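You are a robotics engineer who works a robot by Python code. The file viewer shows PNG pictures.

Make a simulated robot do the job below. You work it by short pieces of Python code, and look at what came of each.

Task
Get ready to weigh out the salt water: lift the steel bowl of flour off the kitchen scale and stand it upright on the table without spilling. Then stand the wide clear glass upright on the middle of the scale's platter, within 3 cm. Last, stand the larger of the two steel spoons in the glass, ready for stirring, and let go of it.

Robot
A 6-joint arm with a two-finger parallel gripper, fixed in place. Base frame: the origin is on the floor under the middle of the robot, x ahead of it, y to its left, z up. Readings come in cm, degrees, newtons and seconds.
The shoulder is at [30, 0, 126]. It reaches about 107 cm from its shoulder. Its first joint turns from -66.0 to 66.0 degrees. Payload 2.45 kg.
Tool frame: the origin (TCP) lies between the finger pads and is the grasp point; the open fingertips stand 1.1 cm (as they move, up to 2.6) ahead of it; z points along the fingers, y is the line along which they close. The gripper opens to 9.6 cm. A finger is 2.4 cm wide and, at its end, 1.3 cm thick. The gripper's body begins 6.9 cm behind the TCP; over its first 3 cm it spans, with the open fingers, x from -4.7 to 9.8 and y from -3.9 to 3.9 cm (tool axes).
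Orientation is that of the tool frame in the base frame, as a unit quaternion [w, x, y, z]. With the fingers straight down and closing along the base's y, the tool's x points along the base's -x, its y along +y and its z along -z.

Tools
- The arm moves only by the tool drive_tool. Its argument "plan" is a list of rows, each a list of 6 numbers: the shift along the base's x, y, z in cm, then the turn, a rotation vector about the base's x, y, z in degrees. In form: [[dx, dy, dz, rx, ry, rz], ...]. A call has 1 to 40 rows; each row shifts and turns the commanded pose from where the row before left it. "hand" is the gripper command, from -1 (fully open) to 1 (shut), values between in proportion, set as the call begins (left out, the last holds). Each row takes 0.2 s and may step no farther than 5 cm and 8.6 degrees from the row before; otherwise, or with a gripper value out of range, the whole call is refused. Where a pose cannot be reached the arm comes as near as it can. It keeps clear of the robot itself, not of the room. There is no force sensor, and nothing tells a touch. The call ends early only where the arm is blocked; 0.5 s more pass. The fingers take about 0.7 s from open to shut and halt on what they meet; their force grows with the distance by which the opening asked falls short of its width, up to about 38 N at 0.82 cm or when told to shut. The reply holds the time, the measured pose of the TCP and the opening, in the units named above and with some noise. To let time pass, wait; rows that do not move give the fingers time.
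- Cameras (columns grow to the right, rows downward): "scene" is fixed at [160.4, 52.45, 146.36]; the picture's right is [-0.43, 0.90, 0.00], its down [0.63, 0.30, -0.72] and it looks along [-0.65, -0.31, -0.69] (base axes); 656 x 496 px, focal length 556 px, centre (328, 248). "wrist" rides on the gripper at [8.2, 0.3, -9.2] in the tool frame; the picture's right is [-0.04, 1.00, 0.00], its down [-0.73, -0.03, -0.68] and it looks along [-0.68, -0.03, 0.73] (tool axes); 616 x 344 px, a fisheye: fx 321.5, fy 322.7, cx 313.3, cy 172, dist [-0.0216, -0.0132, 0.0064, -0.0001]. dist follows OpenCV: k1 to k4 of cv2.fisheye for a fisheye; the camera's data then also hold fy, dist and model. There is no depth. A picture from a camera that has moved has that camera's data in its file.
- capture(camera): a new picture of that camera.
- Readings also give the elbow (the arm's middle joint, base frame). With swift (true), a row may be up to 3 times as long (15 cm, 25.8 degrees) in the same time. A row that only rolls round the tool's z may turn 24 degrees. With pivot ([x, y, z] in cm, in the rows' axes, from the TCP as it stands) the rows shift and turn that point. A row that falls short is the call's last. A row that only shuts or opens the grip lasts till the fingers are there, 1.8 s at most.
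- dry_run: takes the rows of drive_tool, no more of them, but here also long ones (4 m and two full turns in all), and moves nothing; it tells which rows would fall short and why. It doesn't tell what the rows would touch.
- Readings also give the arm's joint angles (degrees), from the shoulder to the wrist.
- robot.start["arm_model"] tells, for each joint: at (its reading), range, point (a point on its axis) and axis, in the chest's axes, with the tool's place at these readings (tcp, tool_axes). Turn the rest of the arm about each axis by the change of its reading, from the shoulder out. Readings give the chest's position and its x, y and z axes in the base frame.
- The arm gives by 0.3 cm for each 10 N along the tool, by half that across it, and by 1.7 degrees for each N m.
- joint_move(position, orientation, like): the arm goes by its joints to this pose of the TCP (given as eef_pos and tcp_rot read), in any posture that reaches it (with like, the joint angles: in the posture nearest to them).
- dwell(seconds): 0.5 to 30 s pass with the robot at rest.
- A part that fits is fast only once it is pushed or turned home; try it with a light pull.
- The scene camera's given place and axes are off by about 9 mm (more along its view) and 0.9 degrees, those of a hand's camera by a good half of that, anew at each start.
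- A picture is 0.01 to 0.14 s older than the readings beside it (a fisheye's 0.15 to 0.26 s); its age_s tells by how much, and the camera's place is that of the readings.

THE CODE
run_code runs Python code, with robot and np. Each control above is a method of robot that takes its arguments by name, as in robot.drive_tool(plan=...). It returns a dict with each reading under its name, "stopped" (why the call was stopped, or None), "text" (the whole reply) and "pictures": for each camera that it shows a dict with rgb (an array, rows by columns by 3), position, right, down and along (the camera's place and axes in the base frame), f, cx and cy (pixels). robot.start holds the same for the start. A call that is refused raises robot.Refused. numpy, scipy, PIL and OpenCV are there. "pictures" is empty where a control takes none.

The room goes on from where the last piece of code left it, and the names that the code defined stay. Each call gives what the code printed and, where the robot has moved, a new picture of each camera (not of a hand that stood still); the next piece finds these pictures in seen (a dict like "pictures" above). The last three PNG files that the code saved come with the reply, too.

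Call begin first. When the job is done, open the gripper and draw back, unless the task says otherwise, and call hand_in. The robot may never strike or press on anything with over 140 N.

Request:
begin()

```text
The code runs in /workdir/runs/start0.
time_s: 0.0
eef_pos: [100.5, -16.03, 88.37]
tcp_rot: [-0.001, 0.0, 1.0, 0.0]
opening: 9.58
joint angles: [12.8, 45.6, 0.0, 69.5, 0.0, -115.0, -12.8]
elbow: [63.89, -7.56, 97.72]
chest position: [30.14, -0.05, 125.87]
chest axes: [[1.0, 0.0, -0.002], [0.0, 1.0, 0.0002], [0.002, -0.0002, 1.0]]
at 0 s; pictures: scene, wrist
```

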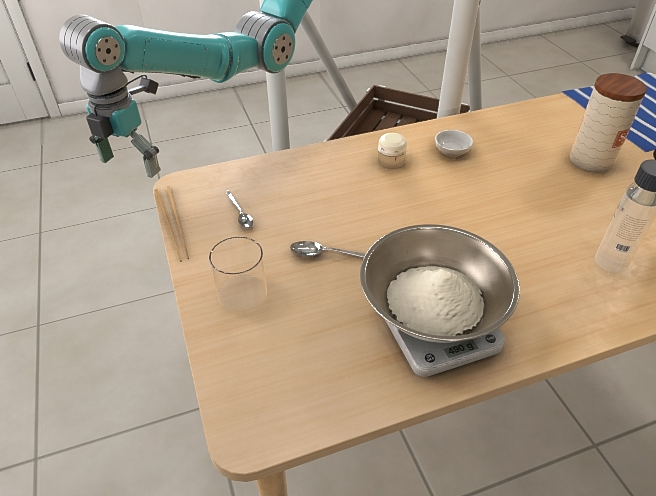

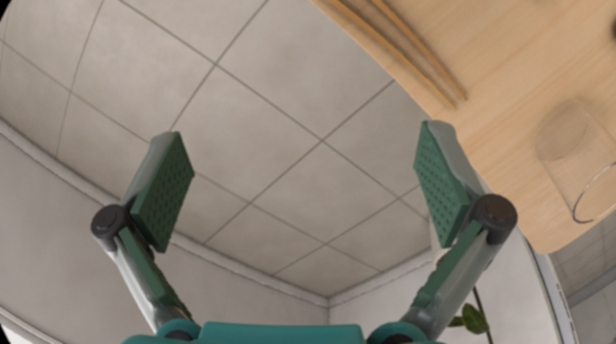

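```python
import pprint
s=robot.start
for k,v in s.items():
    if k!='pictures': print(k, v)
for c,p in s['pictures'].items():
    print(c,{k:(v if k!='rgb' else v.shape) for k,v in p.items()})
from PIL import Image
im=Image.fromarray(s['pictures']['scene']['rgb'])
im.resize((1312,992),Image.LANCZOS).save('a.png')
im.crop((190,170,540,390)).resize((1400,880),Image.LANCZOS).save('b.png')
```

```text
stopped None
text time_s: 0.0
eef_pos: [100.5, -16.03, 88.37]
tcp_rot: [-0.001, 0.0, 1.0, 0.0]
opening: 9.58
joint angles: [12.8, 45.6, 0.0, 69.5, 0.0, -115.0, -12.8]
elbow: [63.89, -7.56, 97.72]
chest position: [30.14, -0.05, 125.87]
chest axes: [[1.0, 0.0, -0.002], [0.0, 1.0, 0.0002], [0.002, -0.0002, 1.0]]
time_s 0.0
eef_pos [100.5, -16.03, 88.37]
tcp_rot [-0.001, 0.0, 1.0, 0.0]
opening 9.58
joint angles [12.8, 45.6, 0.0, 69.5, 0.0, -115.0, -12.8]
elbow [63.89, -7.56, 97.72]
chest position [30.14, -0.05, 125.87]
chest axes [[1.0, 0.0, -0.002], [0.0, 1.0, 0.0002], [0.002, -0.0002, 1.0]]
arm_model {'at': [12.84, 45.58, 0.0, 69.46, 0.01, -114.98, -12.83], 'range': [[-64.0, 64.0], [-84.0, 124.0], [0.0, 0.0], [2.0, 147.0], [-164.0, 164.0], [-115.0, 115.0], [-172.0, 172.0]], 'point': [[-0.28, 0.02, 10.1], [-0.26, 0.02, 0.1], [9.06, -2.1, -9.23], [33.6, -7.69, -28.06], [46.46, -10.62, -26.41], [70.15, -16.02, -14.99], [70.17, -16.02, -21.99]], 'axis': [[0.002, -0.0002, -1.0], [-0.2222, -0.975, -0.0003], [0.0, 0.0, 0.0], [-0.2222, -0.975, -0.0003], [0.8825, -0.2012, 0.4251], [-0.2221, -0.975, -0.0005], [0.0031, -0.0002, -1.0]], 'slides': [False, False, False, False, False, False, False], 'tcp': [70.22, -16.02, -37.15], 'tool_axes': [[-1.0, 0.0, -0.0031], [0.0, 1.0, -0.0002], [0.0031, -0.0002, -1.0]]}
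scene {'position': array([160.4 ,  52.45, 146.36]), 'right': array([-0.4326,  0.9016,  0.    ]), 'down': array([ 0.6257,  0.3003, -0.7199]), 'along': array([-0.6491, -0.3115, -0.694 ]), 'f': 555.7, 'cx': 328.0, 'cy': 248.0, 'age_s': 0.101, 'rgb': (496, 656, 3)}
wrist {'position': array([ 92.47, -15.81,  97.53]), 'right': array([4.120e-02, 9.992e-01, 4.000e-04]), 'down': array([ 0.7328, -0.0304,  0.6798]), 'along': array([ 0.6792, -0.0277, -0.7334]), 'f': 321.5, 'cx': 313.3, 'cy': 172.0, 'fy': 322.7, 'dist': array([-0.0216, -0.0132,  0.0064, -0.0001]), 'model': 'fisheye', 'age_s': 0.177, 'rgb': (344, 616, 3)}
at 0 s; pictures: a.png, b.png
```

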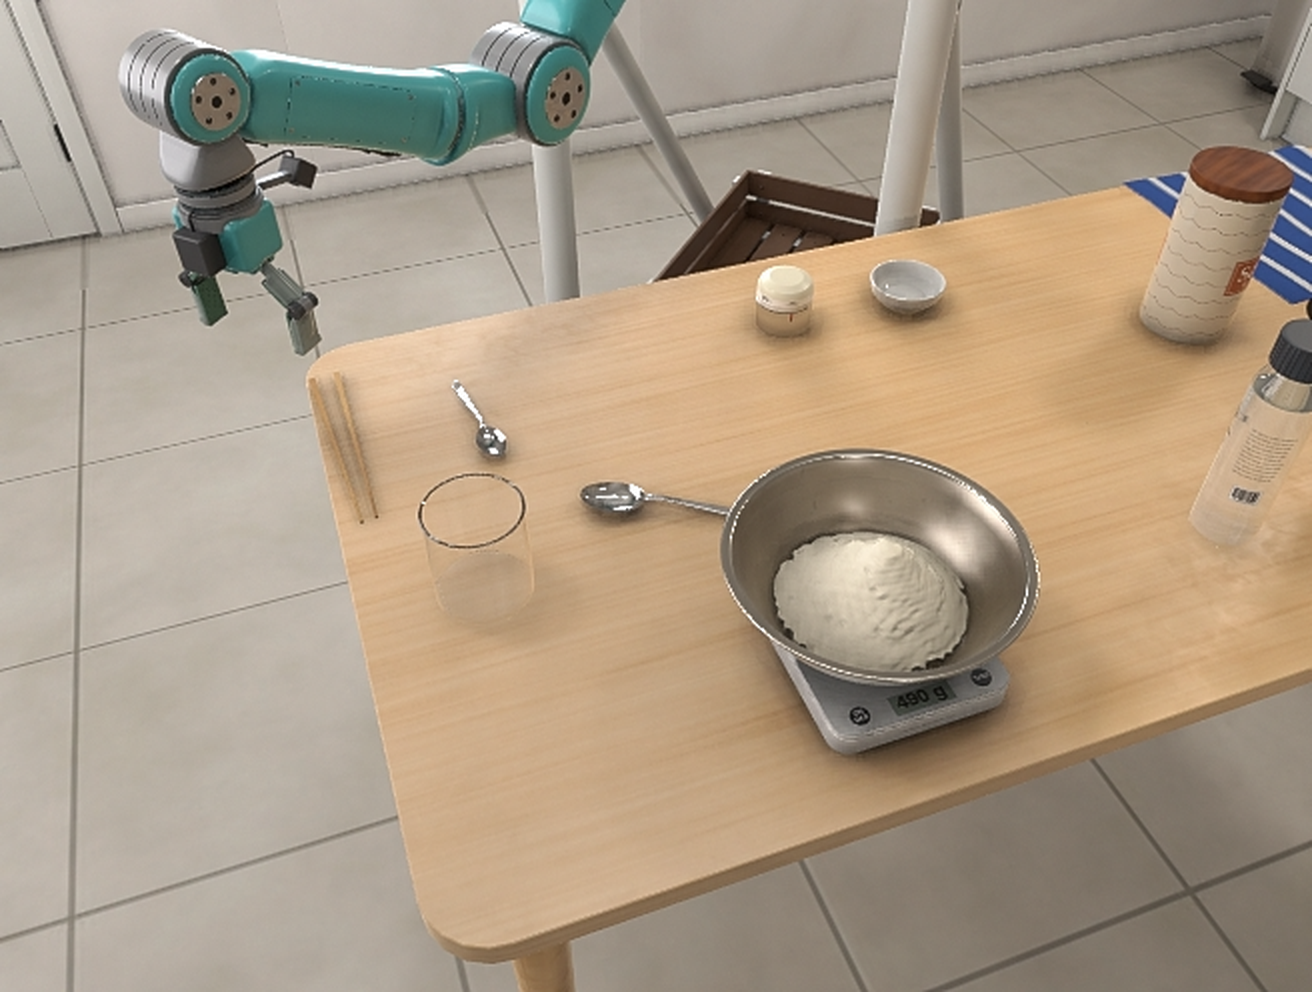

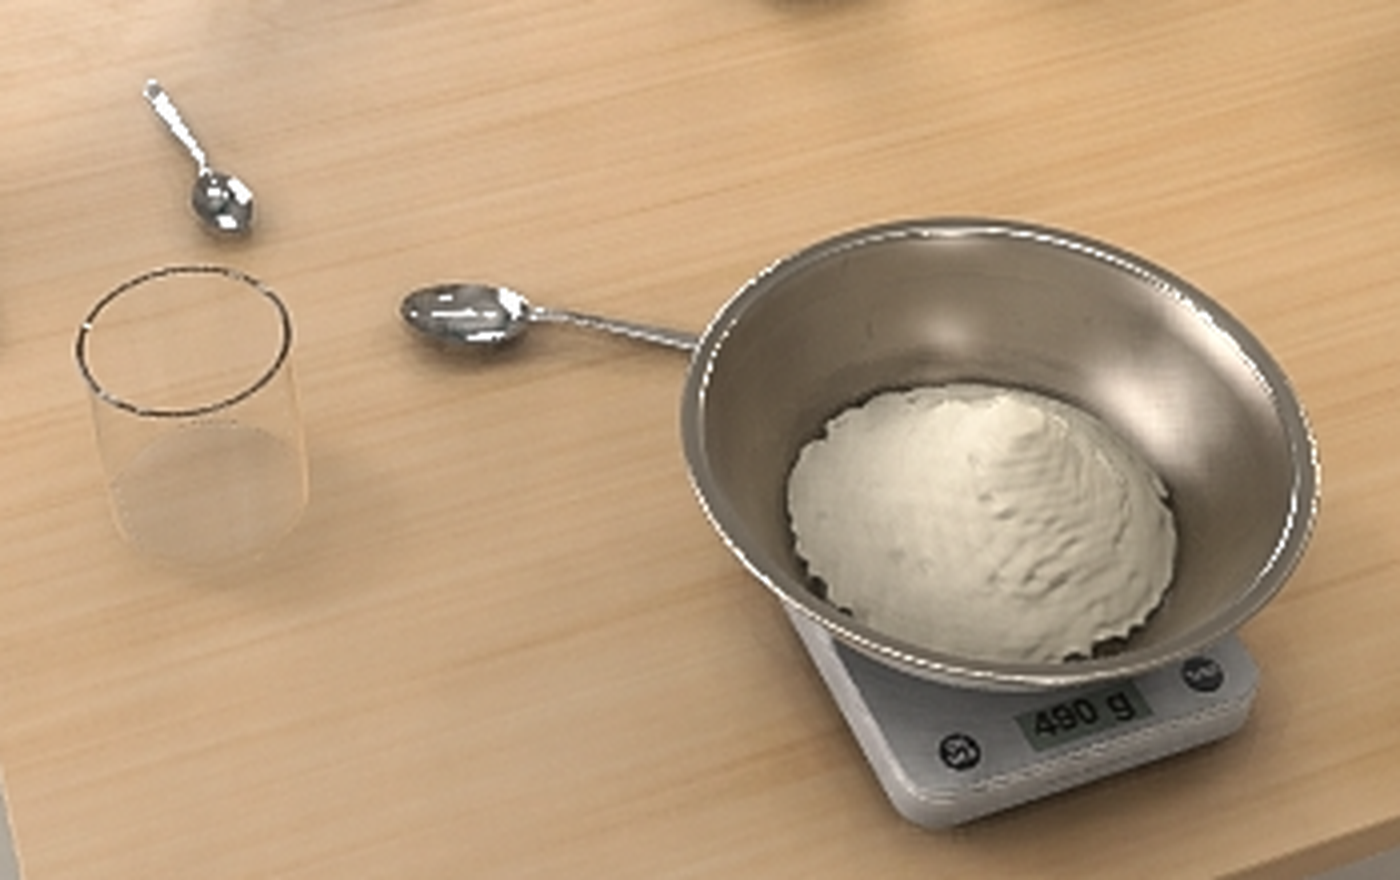

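```python
import cv2
from scipy.spatial.transform import Rotation as R
from scipy.optimize import least_squares
from PIL import ImageDraw
def ray(p,u,v):
    if p.get('model')=='fisheye':
        K=np.array([[p['f'],0,p['cx']],[0,p['fy'],p['cy']],[0,0,1.]])
        xd=(u-p['cx'])/p['f']; yd=(v-p['cy'])/p['fy']; td=np.hypot(xd,yd); t=td; k=p['dist']
        for i in range(20):
            t=td/(1+k[0]*t**2+k[1]*t**4+k[2]*t**6+k[3]*t**8)
        s=np.sin(t)/max(td,1e-9); d=np.array([xd*s,yd*s,np.cos(t)])
    else:
        d=np.array([(u-p['cx'])/p['f'],(v-p['cy'])/p['f'],1.])
    d=d[0]*np.array(p['right'])+d[1]*np.array(p['down'])+d[2]*np.array(p['along'])
    return np.array(p['position'],float),d/np.linalg.norm(d)
def proj(p,X):
    X=np.atleast_2d(np.array(X,float))-p['position']
    x=X@p['right'];y=X@p['down'];z=X@p['along']
    if p.get('model')=='fisheye':
        r=np.hypot(x,y);t=np.arctan2(r,z);k=p['dist']
        td=t*(1+k[0]*t**2+k[1]*t**4+k[2]*t**6+k[3]*t**8)
        return np.c_[p['cx']+p['f']*td*x/r,p['cy']+p['fy']*td*y/r]
    return np.c_[p['cx']+p['f']*x/z,p['cy']+p['f']*y/z]
def onz(p,u,v,z):
    o,d=ray(p,u,v);return o+d*(z-o[2])/d[2]
def tri(obs):
    A=np.zeros((3,3));b=np.zeros(3);rs=[ray(*o) for o in obs]
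    for o,d in rs:
        M=np.eye(3)-np.outer(d,d);A+=M;b+=M@o
    X=np.linalg.solve(A,b)
    return X,[np.linalg.norm(np.cross(X-o,d)) for o,d in rs]
np.set_printoptions(precision=2,suppress=True)
S0=s['pictures']['scene'];W0=s['pictures']['wrist']
print(tri([(S0,180.7,261),(W0,455,108)]))
print(tri([(S0,188,258.5),(W0,466,99)]))
def zoom(p,box,k,name):
    Image.fromarray(p['rgb']).crop(box).resize(((box[2]-box[0])*k,(box[3]-box[1])*k),Image.BICUBIC).save(name)
zoom(W0,(300,0,616,344),3,'a.png')
for z in (70,72,74,76):
    print(z,[onz(S0,u,v,z) for u,v in [(241,290),(305,249),(240,210),(420,372),(502,345),(225,475),(160,178)]])
```

```text
(array([107.17,  -3.25,  73.54]), [np.float64(0.027909996407584275), np.float64(0.027909996407610473)])
(array([106.11,  -2.36,  73.62]), [np.float64(0.02343318698405796), np.float64(0.023433186984073626)])
70 [array([105.91,   8.58,  70.  ]), array([91.2, 14.2, 70. ]), array([86.57, -3.78, 70.  ]), array([108.48,  43.94,  70.  ]), array([97.49, 54.61, 70.  ]), array([136.19,  24.94,  70.  ]), array([ 84.82, -26.26,  70.  ])]
72 [array([107.34,   9.73,  72.  ]), array([93.02, 15.2 , 72.  ]), array([88.51, -2.31, 72.  ]), array([109.84,  44.16,  72.  ]), array([99.13, 54.56, 72.  ]), array([136.82,  25.66,  72.  ]), array([ 86.8, -24.2,  72. ])]
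74 [array([108.76,  10.88,  74.  ]), array([94.83, 16.2 , 74.  ]), array([90.44, -0.84, 74.  ]), array([111.2 ,  44.39,  74.  ]), array([100.78,  54.5 ,  74.  ]), array([137.45,  26.38,  74.  ]), array([ 88.78, -22.14,  74.  ])]
76 [array([110.19,  12.03,  76.  ]), array([96.64, 17.21, 76.  ]), array([92.37,  0.64, 76.  ]), array([112.56,  44.61,  76.  ]), array([102.43,  54.44,  76.  ]), array([138.09,  27.1 ,  76.  ]), array([ 90.76, -20.08,  76.  ])]
at 0 s; pictures: a.png
```

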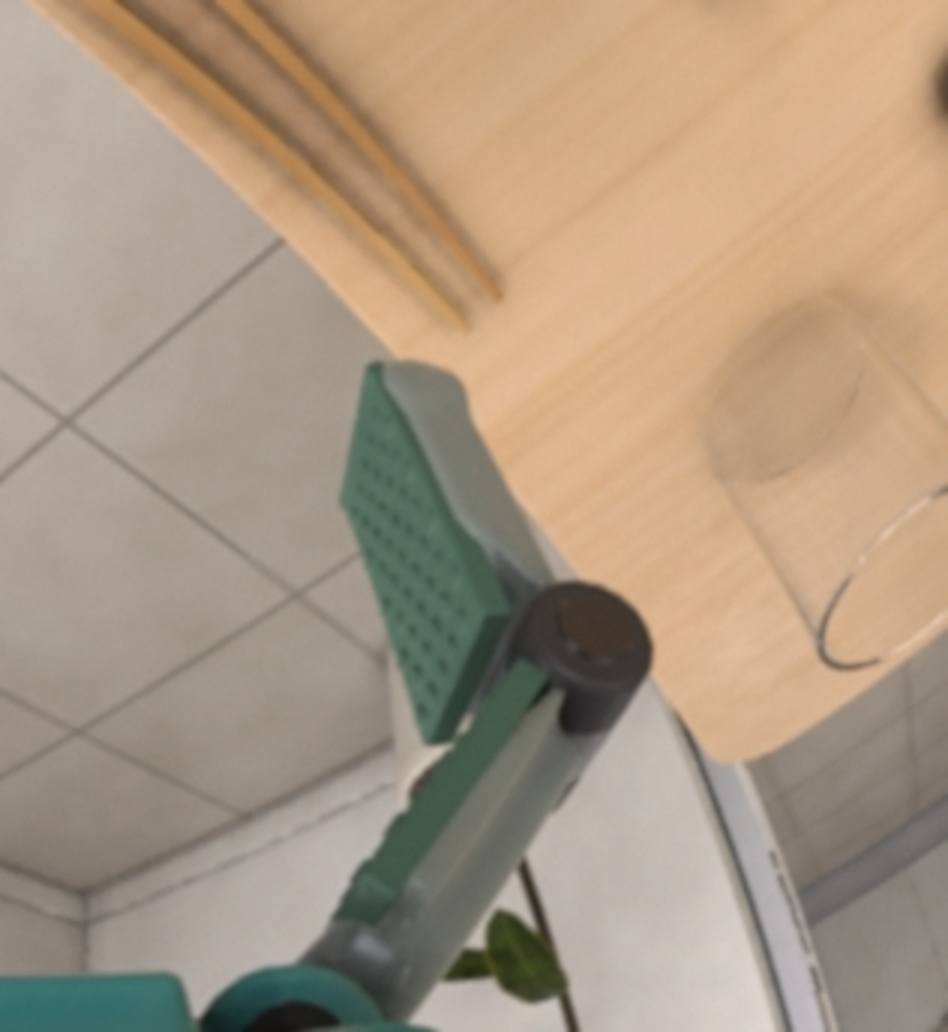

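```python
AM=s['arm_model'];CP=np.array(s['chest position']);CA=np.array(s['chest axes']).T
def fk(q):
    T=np.eye(4);pts=[]
    for i in range(7):
        p=np.array(AM['point'][i]);pts.append((T@np.r_[p,1])[:3])
        a=np.array(AM['axis'][i])
        if np.linalg.norm(a)<.5: continue
        Rm=R.from_rotvec(a/np.linalg.norm(a)*np.radians(q[i]-AM['at'][i])).as_matrix()
        M=np.eye(4);M[:3,:3]=Rm;M[:3,3]=p-Rm@p;T=T@M
    tcp=(T@np.r_[AM['tcp'],1])[:3];Rt=T[:3,:3]@np.array(AM['tool_axes']).T
    return CP+CA@tcp,CA@Rt,np.array([CP+CA@p for p in pts])
print(fk(s['joint angles']))
rng=np.array(AM['range']);idx=[0,1,3,4,5,6]
def ik(P,Rm,q0):
    q0=np.array(q0,float)
    def full(x):
        q=np.zeros(7);q[idx]=x;return q
    def f(x):
        p,r,_=fk(full(x));return np.r_[p-P,R.from_matrix(r@Rm.T).as_rotvec()*30]
    x0=np.clip(q0[idx],rng[idx,0]+.01,rng[idx,1]-.01)
    o=least_squares(f,x0,bounds=(rng[idx,0],rng[idx,1]))
    return full(o.x),np.linalg.norm(o.fun)
ZT=73.7
pts={'glassbase':(242,292),'bigspoon tip':(290,248),'bigspoon vis':(363,257),'small tip':(247,229),'small end':(228,190),'jar':(392,160),'dish':(453,150),'canister':(592,158),'bottle':(613,260),'scaleFL':(422,377),'scaleFR':(503,350),'cornerNL':(225,480),'cornerFL':(152,180),'far edge':(560,93),'near edge':(655,335)}
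for k,(u,v) in pts.items(): print(k,onz(S0,u,v,ZT))
# bowl rim circle fit for various heights
rim=np.array([(682,420),(700,345),(790,258),(950,217),(1100,245),(1240,328),(1320,470),(1270,598),(1150,675),(1030,690),(880,660),(750,570)])/4+[190,170]
def circ(P):
    A=np.c_[2*P[:,:2],np.ones(len(P))];c=np.linalg.lstsq(A,(P[:,:2]**2).sum(1),rcond=None)[0];r=np.sqrt(c[2]+c[0]**2+c[1]**2)
    return c[:2],r,np.std(np.linalg.norm(P[:,:2]-c[:2],axis=1))
for z in (82,84,86,88): print(z,circ(np.array([onz(S0,u,v,z) for u,v in rim])))
grim=np.array([(78,350),(110,295),(190,268),(265,287),(291,330),(255,390),(165,414),(100,395)])/4+[190,170]
for z in (81,82,83,84): print(z,circ(np.array([onz(S0,u,v,z) for u,v in grim])))
```

```text
(array([100.31, -16.02,  88.63]), array([[-1., -0.,  0.],
       [-0.,  1., -0.],
       [-0., -0., -1.]]), array([[ 29.88,  -0.03, 135.97],
       [ 29.88,  -0.03, 125.97],
       [ 39.19,  -2.14, 116.62],
       [ 63.7 ,  -7.71,  97.75],
       [ 76.56, -10.63,  99.39],
       [100.27, -16.02, 110.79],
       [100.28, -16.02, 103.79]]))
glassbase [108.87  11.11  73.7 ]
bigspoon tip [95.54 13.38 73.7 ]
bigspoon vis [91.8  26.72 73.7 ]
small tip [94.46  3.26 73.7 ]
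small end [85.66 -6.85 73.7 ]
jar [60.43 20.48 73.7 ]
dish [50.62 31.74 73.7 ]
canister [40.1  61.03 73.7 ]
bottle [72.59 68.57 73.7 ]
scaleFL [111.71  44.92  73.7 ]
scaleFR [101.43  54.87  73.7 ]
cornerNL [137.92  26.64  73.7 ]
cornerFL [ 89.81 -23.55  73.7 ]
far edge [12.45 49.67 73.7 ]
near edge [87.83 76.41 73.7 ]
82 (array([98.69, 42.27]), np.float64(12.47789876786875), np.float64(0.12066488941153097))
84 (array([100.61,  42.59]), np.float64(12.090145543261597), np.float64(0.1169152036001101))
86 (array([102.53,  42.9 ]), np.float64(11.702392318653423), np.float64(0.11316551778869104))
88 (array([104.45,  43.22]), np.float64(11.314639094046825), np.float64(0.10941583197726738))
81 (array([107.38,   9.95]), np.float64(4.403709678602357), np.float64(0.03879027179308764))
82 (array([108.19,  10.6 ]), np.float64(4.336333459529779), np.float64(0.0381967853825421))
83 (array([109.  ,  11.25]), np.float64(4.2689572404568), np.float64(0.03760329897200421))
84 (array([109.81,  11.9 ]), np.float64(4.201581021383833), np.float64(0.03700981256145739))
at 0 s; pictures: none, as the robot has not moved
```

```python
RD=np.diag([-1.,1,-1])
def ori(yaw,tilt=0,roll=0):
    return (R.from_euler('z',yaw,degrees=True)*R.from_euler('y',-tilt,degrees=True)).as_matrix()@RD@R.from_euler('z',roll,degrees=True).as_matrix()
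def q2m(q): return R.from_quat([q[1],q[2],q[3],q[0]]).as_matrix()
def m2q(m):
    q=R.from_matrix(m).as_quat();return [float(q[3]),float(q[0]),float(q[1]),float(q[2])]
st={'P':np.array(s['eef_pos']),'R':q2m(s['tcp_rot']),'q':s['joint angles'],'r':s}
def rows_to(P0,R0,P,Rm,step=2.5,ang=5,ease=True):
    d=np.array(P,float)-P0;rv=R.from_matrix(Rm@R0.T).as_rotvec(degrees=True)
    n=max(1,int(np.ceil(max(np.linalg.norm(d)/step,np.linalg.norm(rv)/ang))))
    w=np.ones(n)
    if ease and n>=2: w=np.r_[.25,.6,np.ones(n-1),.6,.25]
    w=w/w.sum()
    return [list(map(float,np.r_[d*a,rv*a])) for a in w]
def report(r):
    st['r']=r;st['q']=r['joint angles']
    e=R.from_matrix(q2m(r['tcp_rot'])@st['R'].T).as_rotvec(degrees=True)
    print('t',r['time_s'],'pos',r['eef_pos'],'err',np.array(r['eef_pos'])-st['P'],'rot err',e,'open',r['opening'],'q',r['joint angles'],'elbow',r['elbow'],'stopped',r['stopped'])
def go(P=None,Rm=None,step=2.5,ang=5,hand=None,ease=True,check=True):
    P=st['P'] if P is None else np.array(P,float);Rm=st['R'] if Rm is None else Rm
    rows=rows_to(st['P'],st['R'],P,Rm,step,ang,ease)
    if check:
        q=st['q'];p=st['P'].copy();m=st['R'].copy()
        for w in rows:
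            p=p+w[:3];m=R.from_rotvec(w[3:],degrees=True).as_matrix()@m
            q,e=ik(p,m,q)
            if e>.4: raise Exception(f'IK fail at {p} q={q} e={e}')
    for i in range(0,len(rows),40):
        kw={} if hand is None else {'hand':hand}
        r=robot.drive_tool(plan=rows[i:i+40],**kw)
        if r['stopped']:
            print(r['text']);st['P']=np.array(r['eef_pos']);st['R']=q2m(r['tcp_rot']);report(r);raise Exception('stopped')
    st['P']=P;st['R']=Rm;report(r);return r
def grip(h,n=1):
    r=robot.drive_tool(plan=[[0]*6]*n,hand=h);report(r);return r
def cap(c='wrist'):
    return robot.capture(camera=c)['pictures'][c]
def chk(P,Rm,q0=None):
    q,e=ik(np.array(P,float),Rm,st['q'] if q0 is None else q0);print(np.array(P),'q',q,'err %.2f'%e,'elbow',fk(q)[2][3]);return q
chk([100,-16,98],ori(0,20))
chk([100,5,98],ori(10,15))
chk([100,5,95],ori(10,10))
chk([92,25,100],ori(30,25))
chk([90,36,84],ori(31,0))
chk([90,36,84],ori(31,30))
chk([109,11,80],ori(8,0))
chk([100,42,82],ori(31,0))
chk([92,26,75],ori(31,0))
chk([75,45,80],ori(31,0))
print(robot.dry_run(plan=[[0,0,10,0,-20,0],[0,20,0,0,0,0]])['text'])
```

```text
[100 -16  98] q [  14.33   41.46    0.     90.77    5.26 -112.72  -11.46] err 0.00 elbow [61.42 -8.09 95.32]
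[100   5  98] q [  -3.57   41.33    0.     90.45    1.89 -115.     -5.36] err 1.42 elbow [62.3   1.99 95.25]
[100   5  95] q [  -3.75   41.53    0.     85.43    1.23 -115.     -5.59] err 1.63 elbow [62.4   2.1  95.36]
[ 92  25 100] q [ -20.63   35.61    0.    104.57    4.37 -115.     -6.62] err 0.29 elbow [57.26 10.28 92.17]
[90 36 84] q [ -30.93   40.53    0.     72.03   -0.01 -112.56   -0.07] err 0.00 elbow [57.37 16.44 94.8 ]
[90 36 84] q [-30.91  25.08   0.    94.31   0.04 -89.39  -0.07] err 0.00 elbow [49.26 11.58 87.39]
[109  11  80] q [ -7.93  59.61   0.    29.35  -0.01 -88.95  -0.07] err 0.00 elbow [ 69.97   5.55 106.99]
[100  42  82] q [-30.93  69.78   0.    11.2   -0.01 -80.8   -0.06] err 0.16 elbow [ 66.93  22.17 114.44]
[92 26 75] q [ -22.73   33.68    0.     70.89   -0.01 -104.57   -8.27] err 0.00 elbow [55.8  10.83 91.2 ]
[75 45 80] q [ -44.94   30.4     0.     83.9    -0.01 -114.31   13.94] err 0.00 elbow [48.33 18.38 89.65]
every row is in reach
at 0 s; pictures: scene, wrist
```

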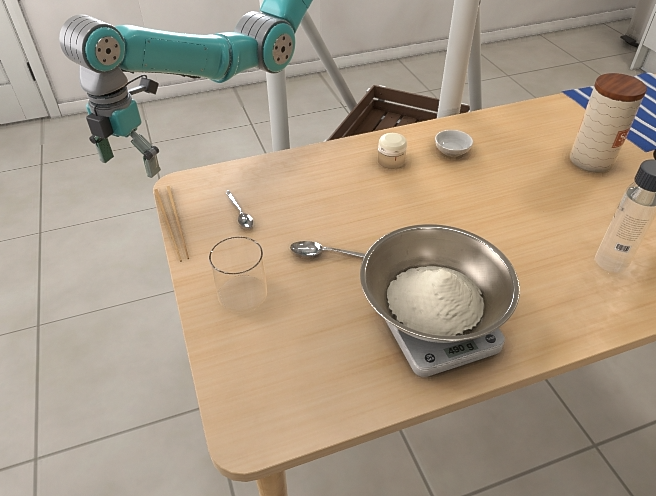

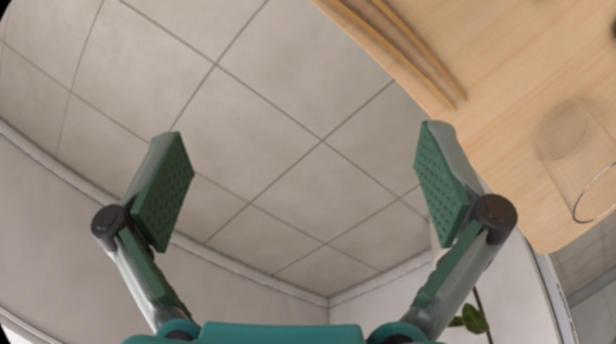

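```python
V={}
go([100,-16,97],ori(-5,20))
go([100,6,97],ori(8,20))
V['a']=cap()
zoom(V['a'],(0,0,616,344),2,'a.png')
```

```text
t 2.6 pos [99.87, -15.96, 97.31] err [-0.13  0.04  0.31] rot err [ 0.2  -0.06 -0.09] open 9.58 q [13.9, 40.4, 0.0, 91.9, 3.5, -112.4, -6.9] elbow [60.96, -7.72, 94.73] stopped None
t 5.8 pos [100.12, 5.93, 97.18] err [ 0.12 -0.07  0.18] rot err [-0.1  -0.22 -0.1 ] open 9.58 q [-4.5, 38.8, 0.0, 94.8, 1.1, -113.3, -2.8] elbow [61.19, 2.83, 93.85] stopped None
at 6 s; pictures: scene, wrist, a.png
```

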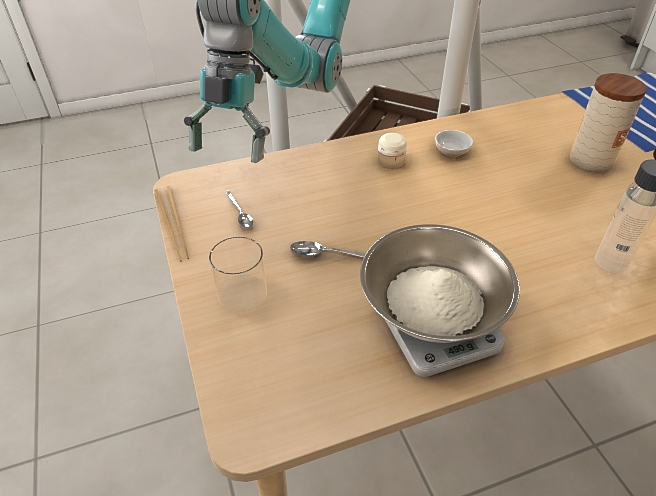

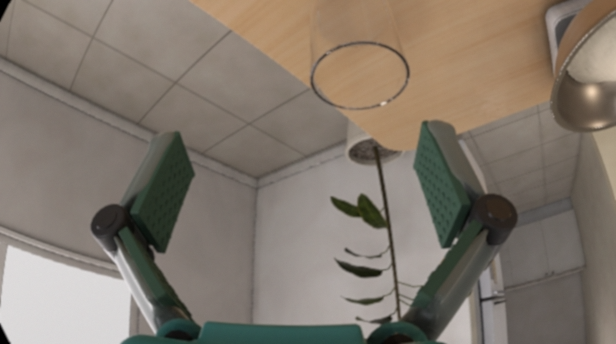

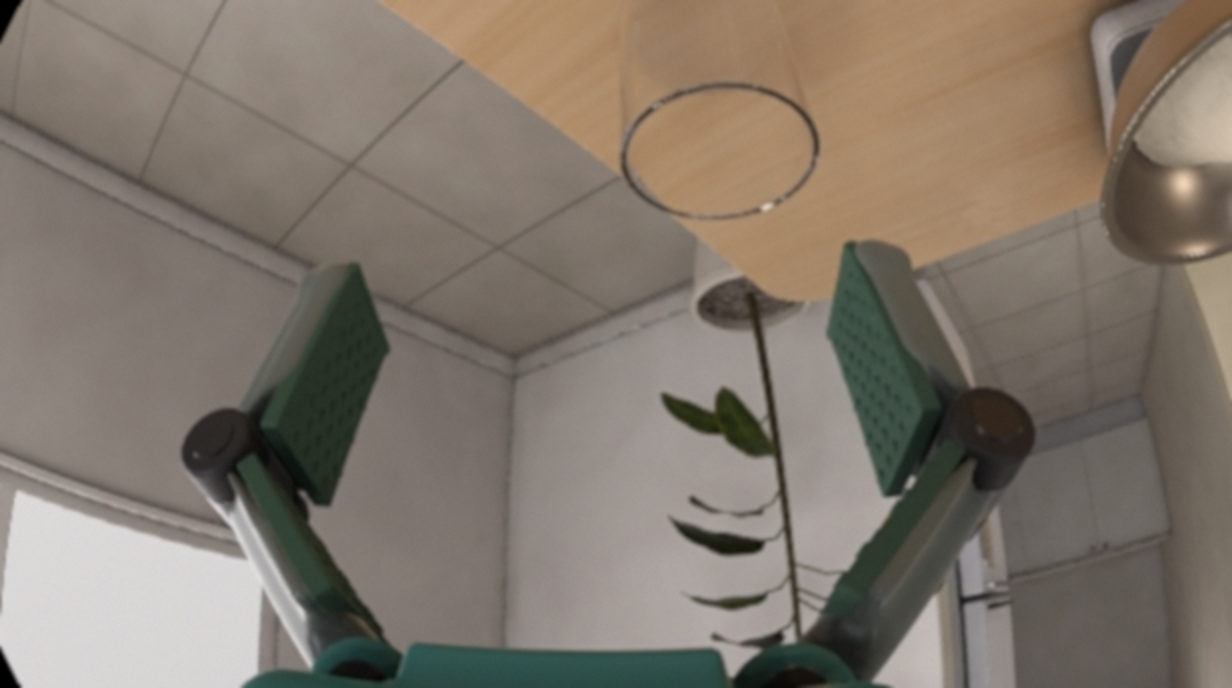

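```python
go([88,22,93],ori(45,18))
V['b']=cap()
Image.fromarray(V['b']['rgb'][::-1,::-1]).resize((1232,688),Image.BICUBIC).save('a.png')
```

```text
Traceback (most recent call last):
  File "code6", line 2, in <module>
    go([88,22,93],ori(45,18))
    ~~^^^^^^^^^^^^^^^^^^^^^^^
  File "code4", line 28, in go
    if e>.4: raise Exception(f'IK fail at {p} q={q} e={e}')
             ^^^^^^^^^^^^^^^^^^^^^^^^^^^^^^^^^^^^^^^^^^^^^^
Exception: IK fail at [95.24 12.35 95.41] q=[  -9.31   33.97    0.    100.44    4.69 -115.    -10.67] e=0.41544765309585946
at 6 s; pictures: none, as the robot has not moved
```

```python
go([90,22,93],ori(45,25))
V['b']=cap()
Image.fromarray(V['b']['rgb'][::-1,::-1]).resize((1232,688),Image.BICUBIC).save('a.png')
```

```text
t 8.4 pos [89.79, 21.92, 93.11] err [-0.21 -0.08  0.11] rot err [-0.17  0.2  -0.11] open 9.58 q [-16.1, 27.7, 0.0, 107.2, 12.6, -112.2, -21.7] elbow [53.45, 6.79, 88.39] stopped None
at 8 s; pictures: scene, wrist, a.png
```

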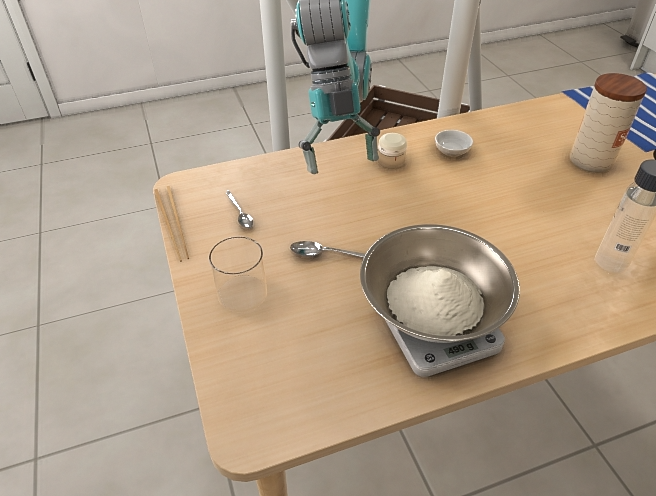

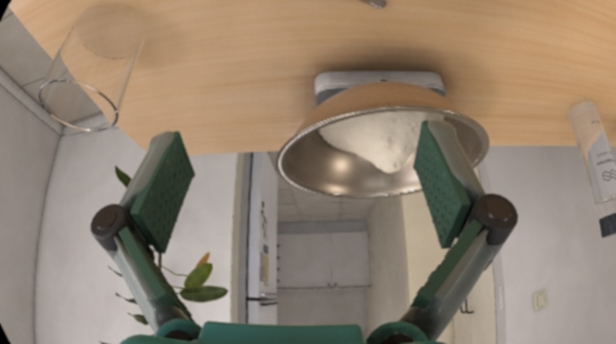

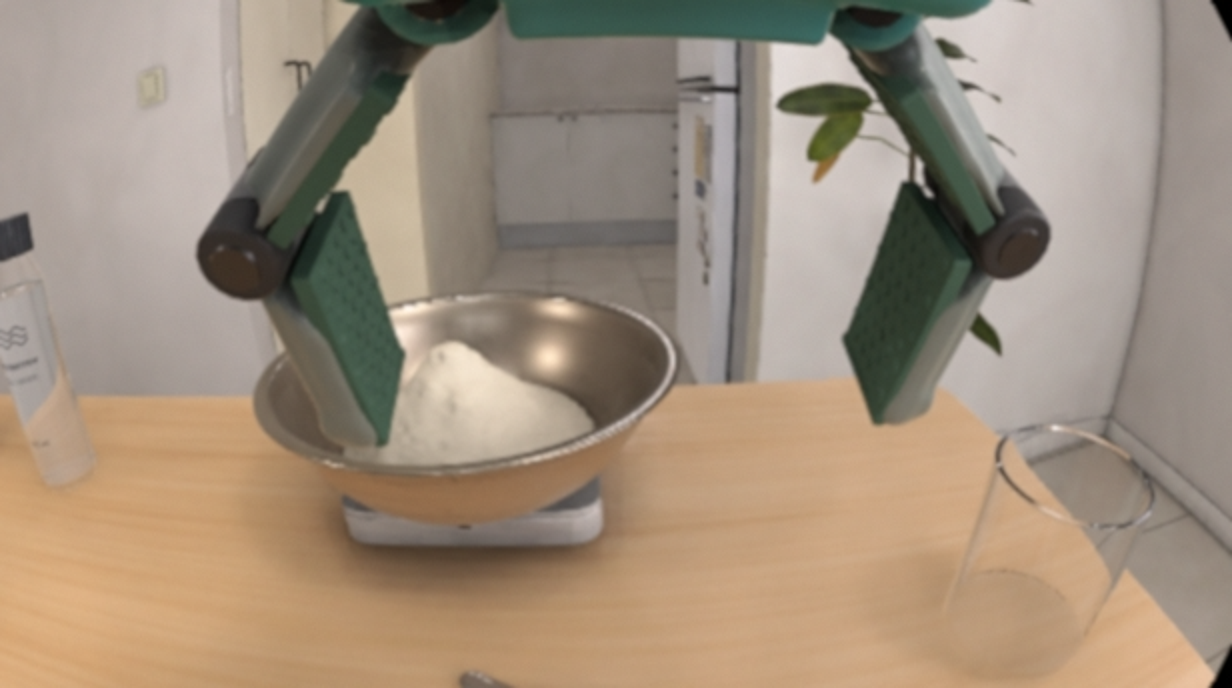

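```python
go([93,27,99],ori(31,30))
go([93,27,99],ori(31,30,-90),ang=8)
V['c']=cap()
Image.fromarray(V['c']['rgb']).resize((1232,688),Image.BICUBIC).save('a.png')
```

```text
t 10.1 pos [93.04, 27.04, 99.16] err [0.04 0.04 0.16] rot err [-0.06  0.24  0.37] open 9.58 q [-21.7, 34.2, 0.0, 104.9, 5.0, -109.5, -6.7] elbow [56.45, 10.52, 91.81] stopped None
t 13.6 pos [92.97, 26.96, 99.06] err [-0.03 -0.04  0.06] rot err [-0.24  0.17  0.11] open 9.58 q [-21.7, 34.1, 0.0, 104.9, 4.9, -109.3, -96.6] elbow [56.52, 10.43, 91.24] stopped None
at 14 s; pictures: scene, wrist, a.png
```

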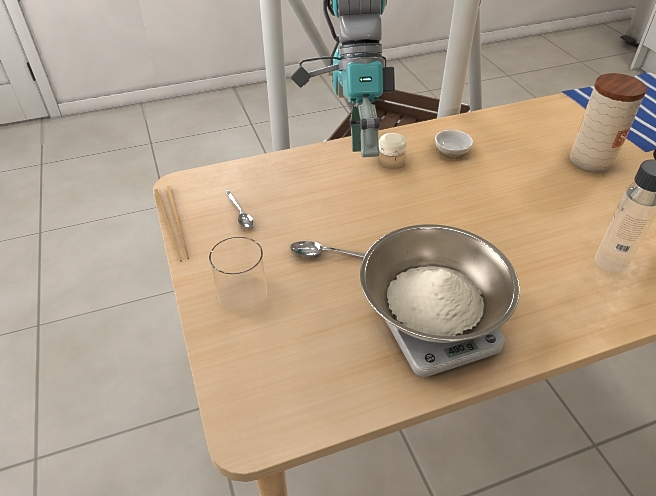

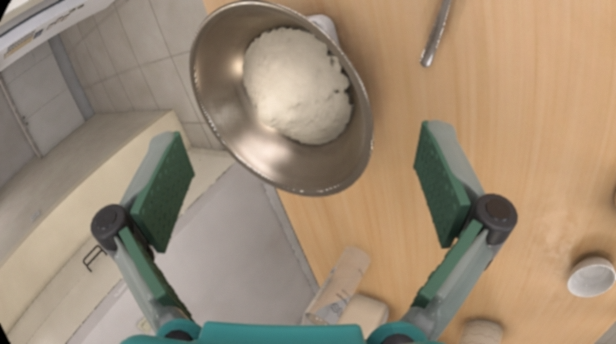

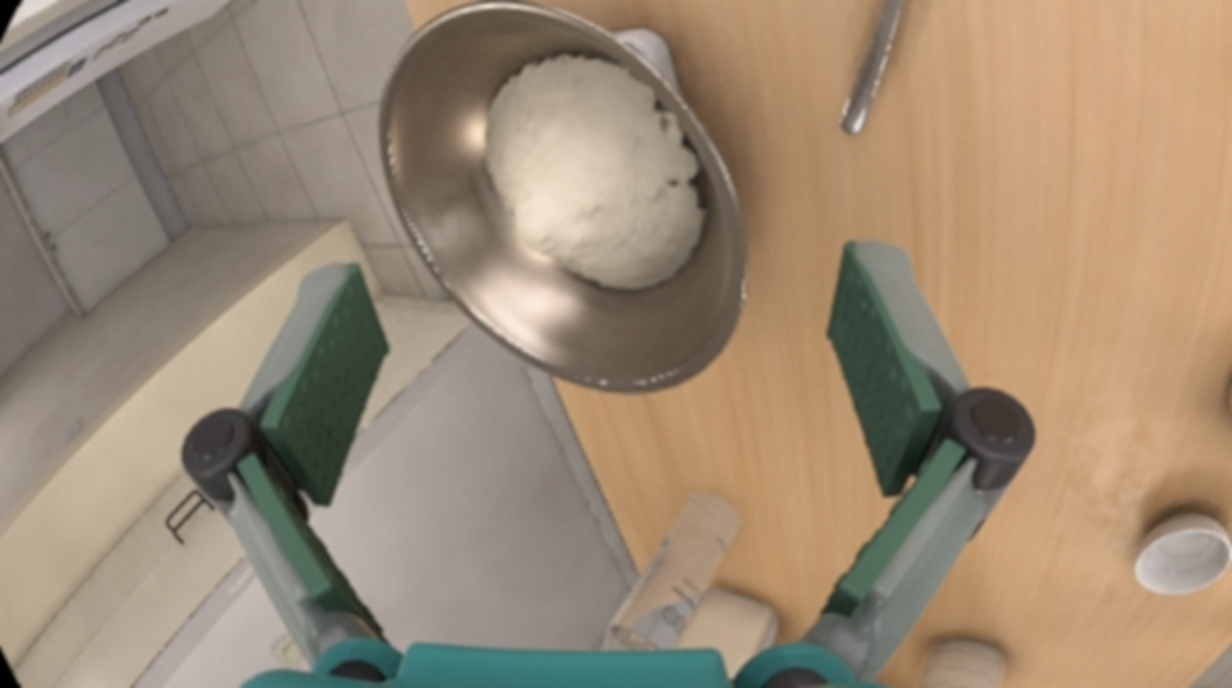

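```python
V['s']=S0;V['w0']=W0
def toolR(p):
    # tool rotation from the nominal camera axes
    C=np.c_[p['right'],p['down'],p['along']]
    return C
def corr(p,x):
    q=dict(p);C=np.c_[p['right'],p['down'],p['along']]
    q['position']=np.array(p['position'])+C@x[:3]
    C2=C@R.from_rotvec(x[3:6],degrees=True).as_matrix()
    q['right'],q['down'],q['along']=C2.T
    return q
CAL={'w':np.zeros(6),'s':np.zeros(6)}
def cc(p): return corr(p,CAL['w'] if p.get('model')=='fisheye' else CAL['s'])
flip=lambda L:np.array([616,344])-np.array(L)/2
circles={'bowl':{'s':rim,
 'c':np.array([(380,120),(400,55),(450,14),(505,2),(570,12),(630,48),(690,110),(732,185),(747,260),(738,322),(695,375),(630,392),(560,378),(490,335),(430,268),(392,190)])/2,
 'b':flip([(254,405),(275,362),(420,299),(510,291),(600,303),(660,332),(680,365),(660,403),(600,442),(520,466),(430,475),(350,470),(290,450)])},
 'glass':{'s':grim,'a':np.array([(624,158),(645,113),(720,86),(785,100),(817,148),(795,190),(720,217),(655,203)])/2,
 'b':flip([(998,455),(1015,432),(1050,426),(1110,445),(1150,485),(1140,521),(1100,527),(1040,507)]),
 'w0':np.array([(822,635),(845,575),(895,522),(940,494),(850,665)])/3+[300,0]}}
points={'ch1':{'s':(180.7,261),'w0':(455.3,108.5)},'ch2':{'s':(188,258.5),'w0':(466,99)},
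 'hend':{'c':(851/2,133/2),'b':tuple(flip([(461,679)])[0])}}
cinit={'bowl':[101,42,85,12],'glass':[109,11,83,4.3]}
def bundle(verbose=True):
    cn=list(circles);pn=list(points)
    x0=np.r_[CAL['w'],CAL['s'],np.concatenate([cinit[c] for c in cn]),np.concatenate([tri([(V[k],*uv) for k,uv in points[p].items()])[0] for p in pn])]
    th=np.linspace(0,2*np.pi,361)
    def f(x):
        cams={k:corr(p,x[:6] if p.get('model')=='fisheye' else x[6:12]) for k,p in V.items()}
        r=[x[:3]/.3,x[3:6]/.35,x[6:9]/.6,x[9:12]/.55];i=12
        for c in cn:
            a=x[i:i+4];i+=4
            P=np.c_[a[0]+a[3]*np.cos(th),a[1]+a[3]*np.sin(th),np.full(len(th),a[2])]
            for k,uv in circles[c].items():
                U=proj(cams[k],P)
                for w in uv:
                    j=np.argmin(np.linalg.norm((U[:-1]+U[1:])/2-w,axis=1));t=U[j+1]-U[j];t/=np.linalg.norm(t)
                    r.append([(t[0]*(w-U[j])[1]-t[1]*(w-U[j])[0])/1.0])
        for p in pn:
            a=x[i:i+3];i+=3
            for k,uv in points[p].items(): r.append((proj(cams[k],a)[0]-uv)/1.0)
        return np.concatenate(r)
    o=least_squares(f,x0,loss='soft_l1');x=o.x
    CAL['w']=x[:6];CAL['s']=x[6:12];i=12;out={}
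    for c in cn: out[c]=x[i:i+4];cinit[c]=x[i:i+4];i+=4
    for p in pn: out[p]=x[i:i+3];i+=3
    if verbose: print('rms',np.sqrt(np.mean(o.fun[12:]**2)),CAL);pprint.pprint(out)
    return out
B=bundle()
def overlay(p,curves,k=2,name='a.png',box=None):
    q=cc(p);im=Image.fromarray(p['rgb']).resize((p['rgb'].shape[1]*k,p['rgb'].shape[0]*k),Image.BICUBIC);d=ImageDraw.Draw(im)
    for C in curves:
        for u,v in proj(q,C)*k: d.ellipse((u-1.2,v-1.2,u+1.2,v+1.2),fill=(255,0,0))
    if box: im=im.crop([b*k for b in box])
    im.save(name)
def ring(x,y,z,r,n=60):
    t=np.linspace(0,2*np.pi,n,endpoint=False);return np.c_[x+r*np.cos(t),y+r*np.sin(t),np.full(n,z)]
bx,by,bz,br=B['bowl']
overlay(V['b'],[ring(*B['bowl']),ring(*B['glass']),ring(bx,by,bz-3,br-2),ring(bx,by,bz-6,br-4)],4,'a.png',(250,40,520,220))
overlay(V['c'],[ring(*B['bowl'])],2,'b.png')
```

```text
rms 0.6428933264270886 {'w': array([ 0.81, -0.  , -0.07, -0.52, -0.95,  0.34]), 's': array([ 0.33, -0.54, -1.47, -0.1 , -0.01,  0.03])}
{'bowl': array([100.11,  43.09,  84.14,  12.26]),
 'ch1': array([107.27,  -3.13,  74.16]),
 'ch2': array([106.2 ,  -2.27,  74.21]),
 'glass': array([109.24,  11.54,  83.86,   4.27]),
 'hend': array([89.98, 32.16, 74.45])}
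at 14 s; pictures: a.png, b.png
```

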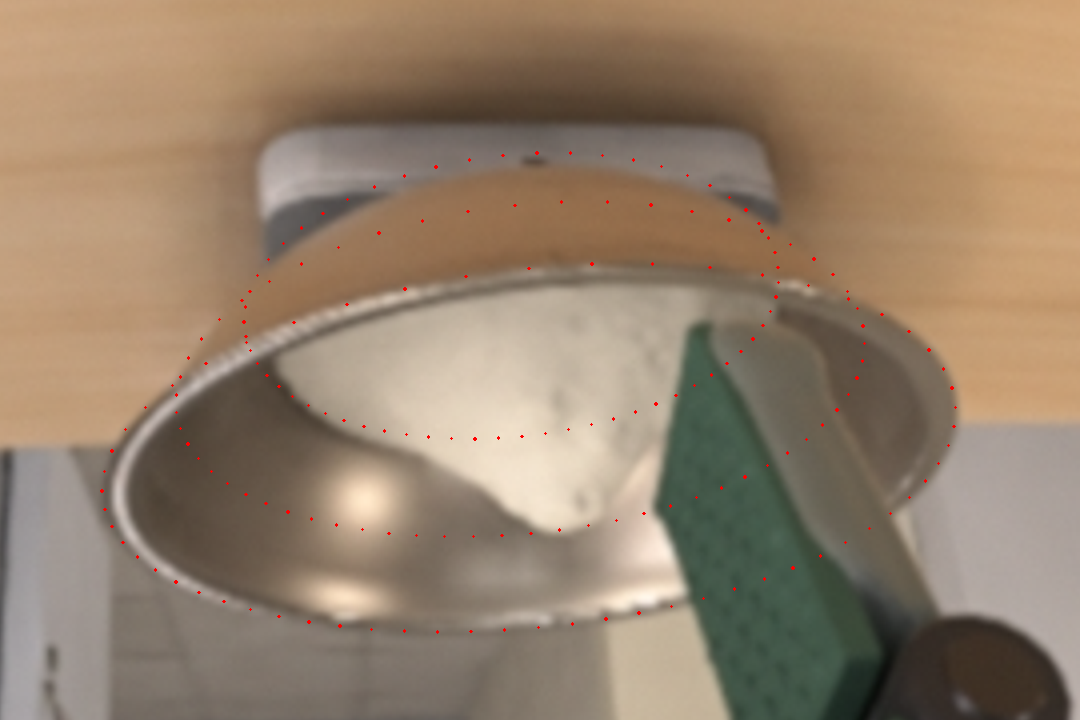

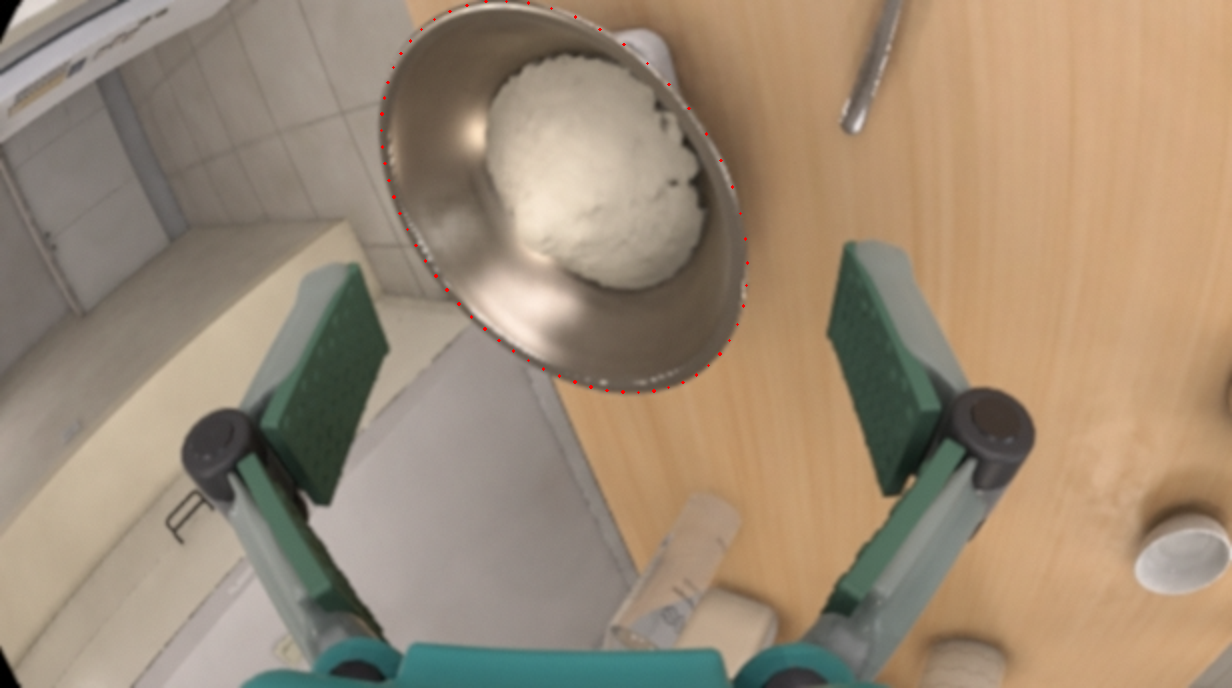

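```python
Rt0=q2m(s['tcp_rot']);Pt0=np.array(s['eef_pos'])
WT=dict(W0);WT['position']=Rt0.T@(W0['position']-Pt0)
for k in('right','down','along'): WT[k]=Rt0.T@W0[k]
print(WT['position'],WT['right'],WT['down'],WT['along'])
def ony(p,u,v,y):
    o,d=ray(p,u,v);return o+d*(y-o[1])/d[1]
L=np.array([(358,264),(390,349),(277,430),(330,502)])/2;Rr=np.array([(846,243),(827,335),(921,412),(888,490)])/2
for nm,c in(('nom',WT),('cal',cc(WT))):
    print(nm)
    for a,b in zip(L,Rr): print(ony(c,*a,-4.79),ony(c,*b,4.79))
zoom(V['b'],(80,110,210,270),6,'a.png');zoom(V['b'],(400,110,530,270),6,'b.png')
```

```text
[ 8.05  0.22 -9.14] [-0.04  1.   -0.  ] [-0.73 -0.03 -0.68] [-0.68 -0.03  0.73]
nom
[ 2.05 -4.79 -0.41] [0.24 4.79 2.32]
[-0.06 -4.79 -0.36] [-2.52  4.79  2.33]
[ 2.12 -4.79 -4.26] [ 0.36  4.79 -2.74]
[ 0.2  -4.79 -4.14] [-1.84  4.79 -2.79]
cal
[ 1.34 -4.79  0.51] [1.17 4.79 0.7 ]
[-0.97 -4.79  0.48] [-1.32  4.79  0.78]
[ 1.4  -4.79 -3.79] [ 1.37  4.79 -3.73]
[-0.71 -4.79 -3.7 ] [-0.58  4.79 -3.75]
at 14 s; pictures: a.png, b.png
```

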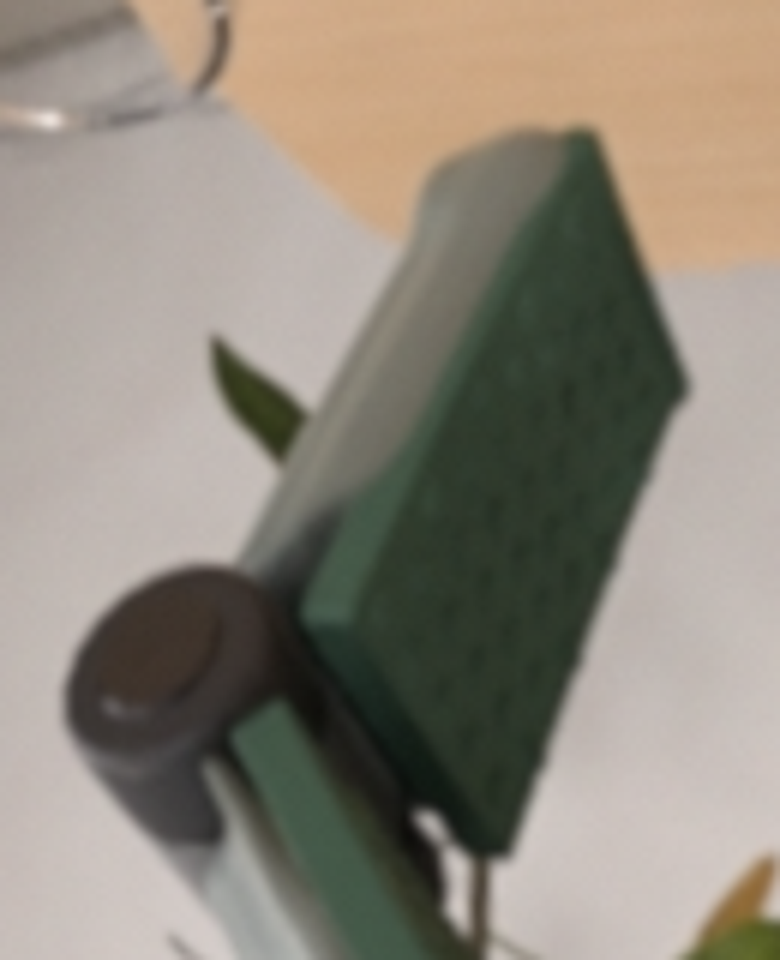

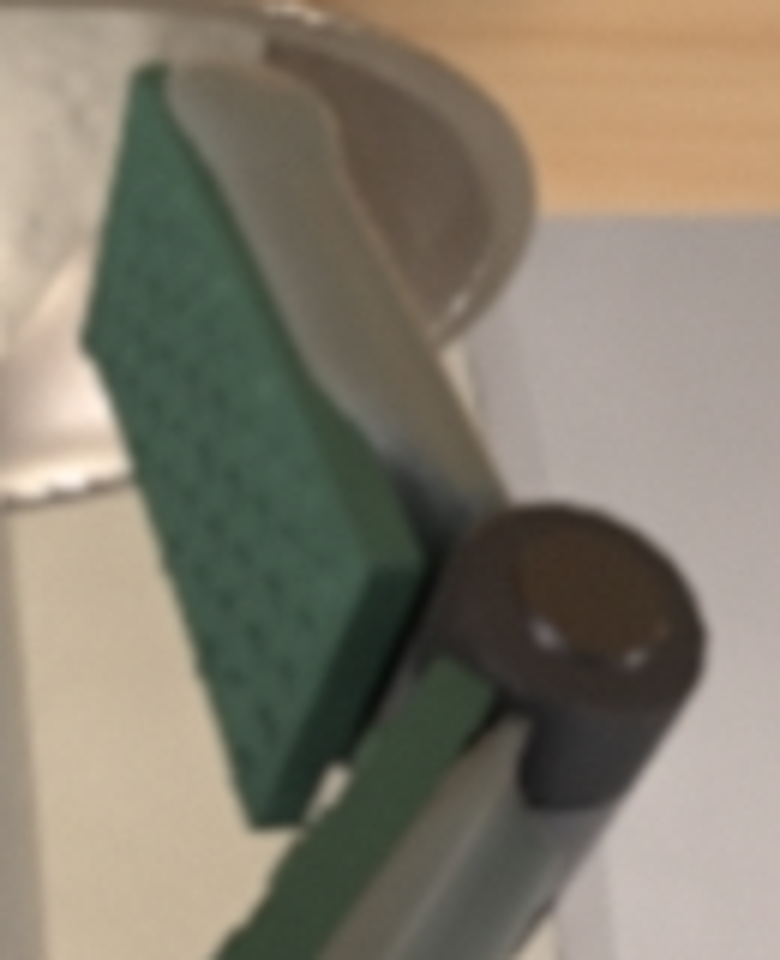

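```python
sil=np.array([(195,360),(230,312),(262,268),(320,225),(380,194),(450,174),(530,167),(600,170),(680,188),(740,210),(780,230),(815,265),(840,292)])/4+[250,40]
cb=cc(V['b'])
for z in np.arange(83.5,75.5,-1):
    rr=[np.hypot(*(onz(cb,u,v,z)[:2]-[bx,by])) for u,v in sil]
    print(z,'%.2f'%min(rr),np.array(rr))
# flour edge
fe=np.array([(786,500),(810,440),(870,400),(1168,500),(1176,545),(1145,615),(800,560)])/4+[190,170]
fc=np.array([(487,130),(500,85),(545,58),(600,58),(495,190),(530,248),(590,278),(645,287),(690,260),(704,215)])/2
for z in (77,78,79,80):
    print(z,circ(np.array([onz(cc(S0),u,v,z) for u,v in fe])),circ(np.array([onz(cc(V['c']),u,v,z) for u,v in fc])))
print('peak',tri([(cc(S0),190+1005/4,170+405/4),(cb,*flip([(452,343)])[0])]))
# inner edge of flange
ie=np.array([(700,420),(1298,470),(950,232),(1030,672)])/4+[190,170]
print([np.hypot(*(onz(cc(S0),u,v,bz)[:2]-[bx,by])) for u,v in ie])
ZT=74.0
for k,(u,v) in pts.items(): print(k,onz(cc(S0),u,v,ZT))
print('scale back bottom corners',onz(cb,250+290/4,40+128/4,ZT),onz(cb,250+740/4,40+128/4,ZT))
print('bottle',onz(cc(V['c']),712/2,515/2,ZT),'dish',onz(cc(V['c']),1185/2,555/2,ZT+3))
```

```text
83.5 11.71 [11.86 12.65 13.55 14.24 14.69 14.87 14.76 14.53 14.   13.48 13.07 12.25
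 11.71]
82.5 10.84 [10.94 11.52 12.33 12.96 13.39 13.55 13.44 13.22 12.71 12.25 11.91 11.22
 10.84]
81.5 10.22 [10.25 10.52 11.19 11.71 12.1  12.24 12.11 11.91 11.46 11.1  10.87 10.37
 10.22]
80.5 9.69 [ 9.83  9.69 10.14 10.51 10.82 10.92 10.79 10.62 10.25 10.04  9.98  9.75
  9.9 ]
79.5 9.08 [9.72 9.08 9.23 9.37 9.57 9.62 9.47 9.34 9.12 9.11 9.27 9.4  9.9 ]
78.5 8.07 [ 9.94  8.74  8.48  8.3   8.35  8.31  8.15  8.09  8.07  8.35  8.79  9.36
 10.22]
77.5 6.84 [10.45  8.7   7.96  7.36  7.17  7.01  6.84  6.89  7.16  7.82  8.59  9.62
 10.83]
76.5 5.54 [11.23  8.96  7.7   6.59  6.07  5.73  5.54  5.75  6.44  7.56  8.68 10.17
 11.7 ]
77 (array([98.36, 42.83]), np.float64(7.996320923415365), np.float64(0.10718214441026343)) (array([100.76,  45.23]), np.float64(8.489508897869108), np.float64(0.2434060360051363))
78 (array([99.24, 42.98]), np.float64(7.883321757939865), np.float64(0.1056675112448008)) (array([100.48,  44.27]), np.float64(8.20293136632754), np.float64(0.23518945931031965))
79 (array([100.13,  43.12]), np.float64(7.7703225924636605), np.float64(0.1041528780793387)) (array([100.19,  43.32]), np.float64(7.916353834786087), np.float64(0.22697288261550636))
80 (array([101.01,  43.26]), np.float64(7.657323426988009), np.float64(0.10263824491387731)) (array([99.91, 42.37]), np.float64(7.629776303243389), np.float64(0.21875630592068473))
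peak (array([99.53, 43.15, 85.13]), [np.float64(0.05568759946725829), np.float64(0.05568759946725278)])
[np.float64(11.55858012598496), np.float64(11.44384256469736), np.float64(11.602102157184264), np.float64(11.59079313384284)]
glassbase [108.76  11.16  74.  ]
bigspoon tip [95.26 13.48 74.  ]
bigspoon vis [91.48 27.   74.  ]
small tip [94.18  3.22 74.  ]
small end [85.27 -7.   74.  ]
jar [59.77 20.71 74.  ]
dish [49.86 32.11 74.  ]
canister [39.24 61.77 74.  ]
bottle [72.06 69.41 74.  ]
scaleFL [111.64  45.43  74.  ]
scaleFR [101.23  55.53  74.  ]
cornerNL [138.2   26.88  74.  ]
cornerFL [ 89.47 -23.93  74.  ]
far edge [11.36 50.28 74.  ]
near edge [87.47 77.36 74.  ]
scale back bottom corners [101.64  35.27  74.  ] [92.04 44.96 74.  ]
bottle [73.73 72.26 74.  ] dish [51.41 32.28 77.  ]
at 14 s; pictures: none, as the robot has not moved
```

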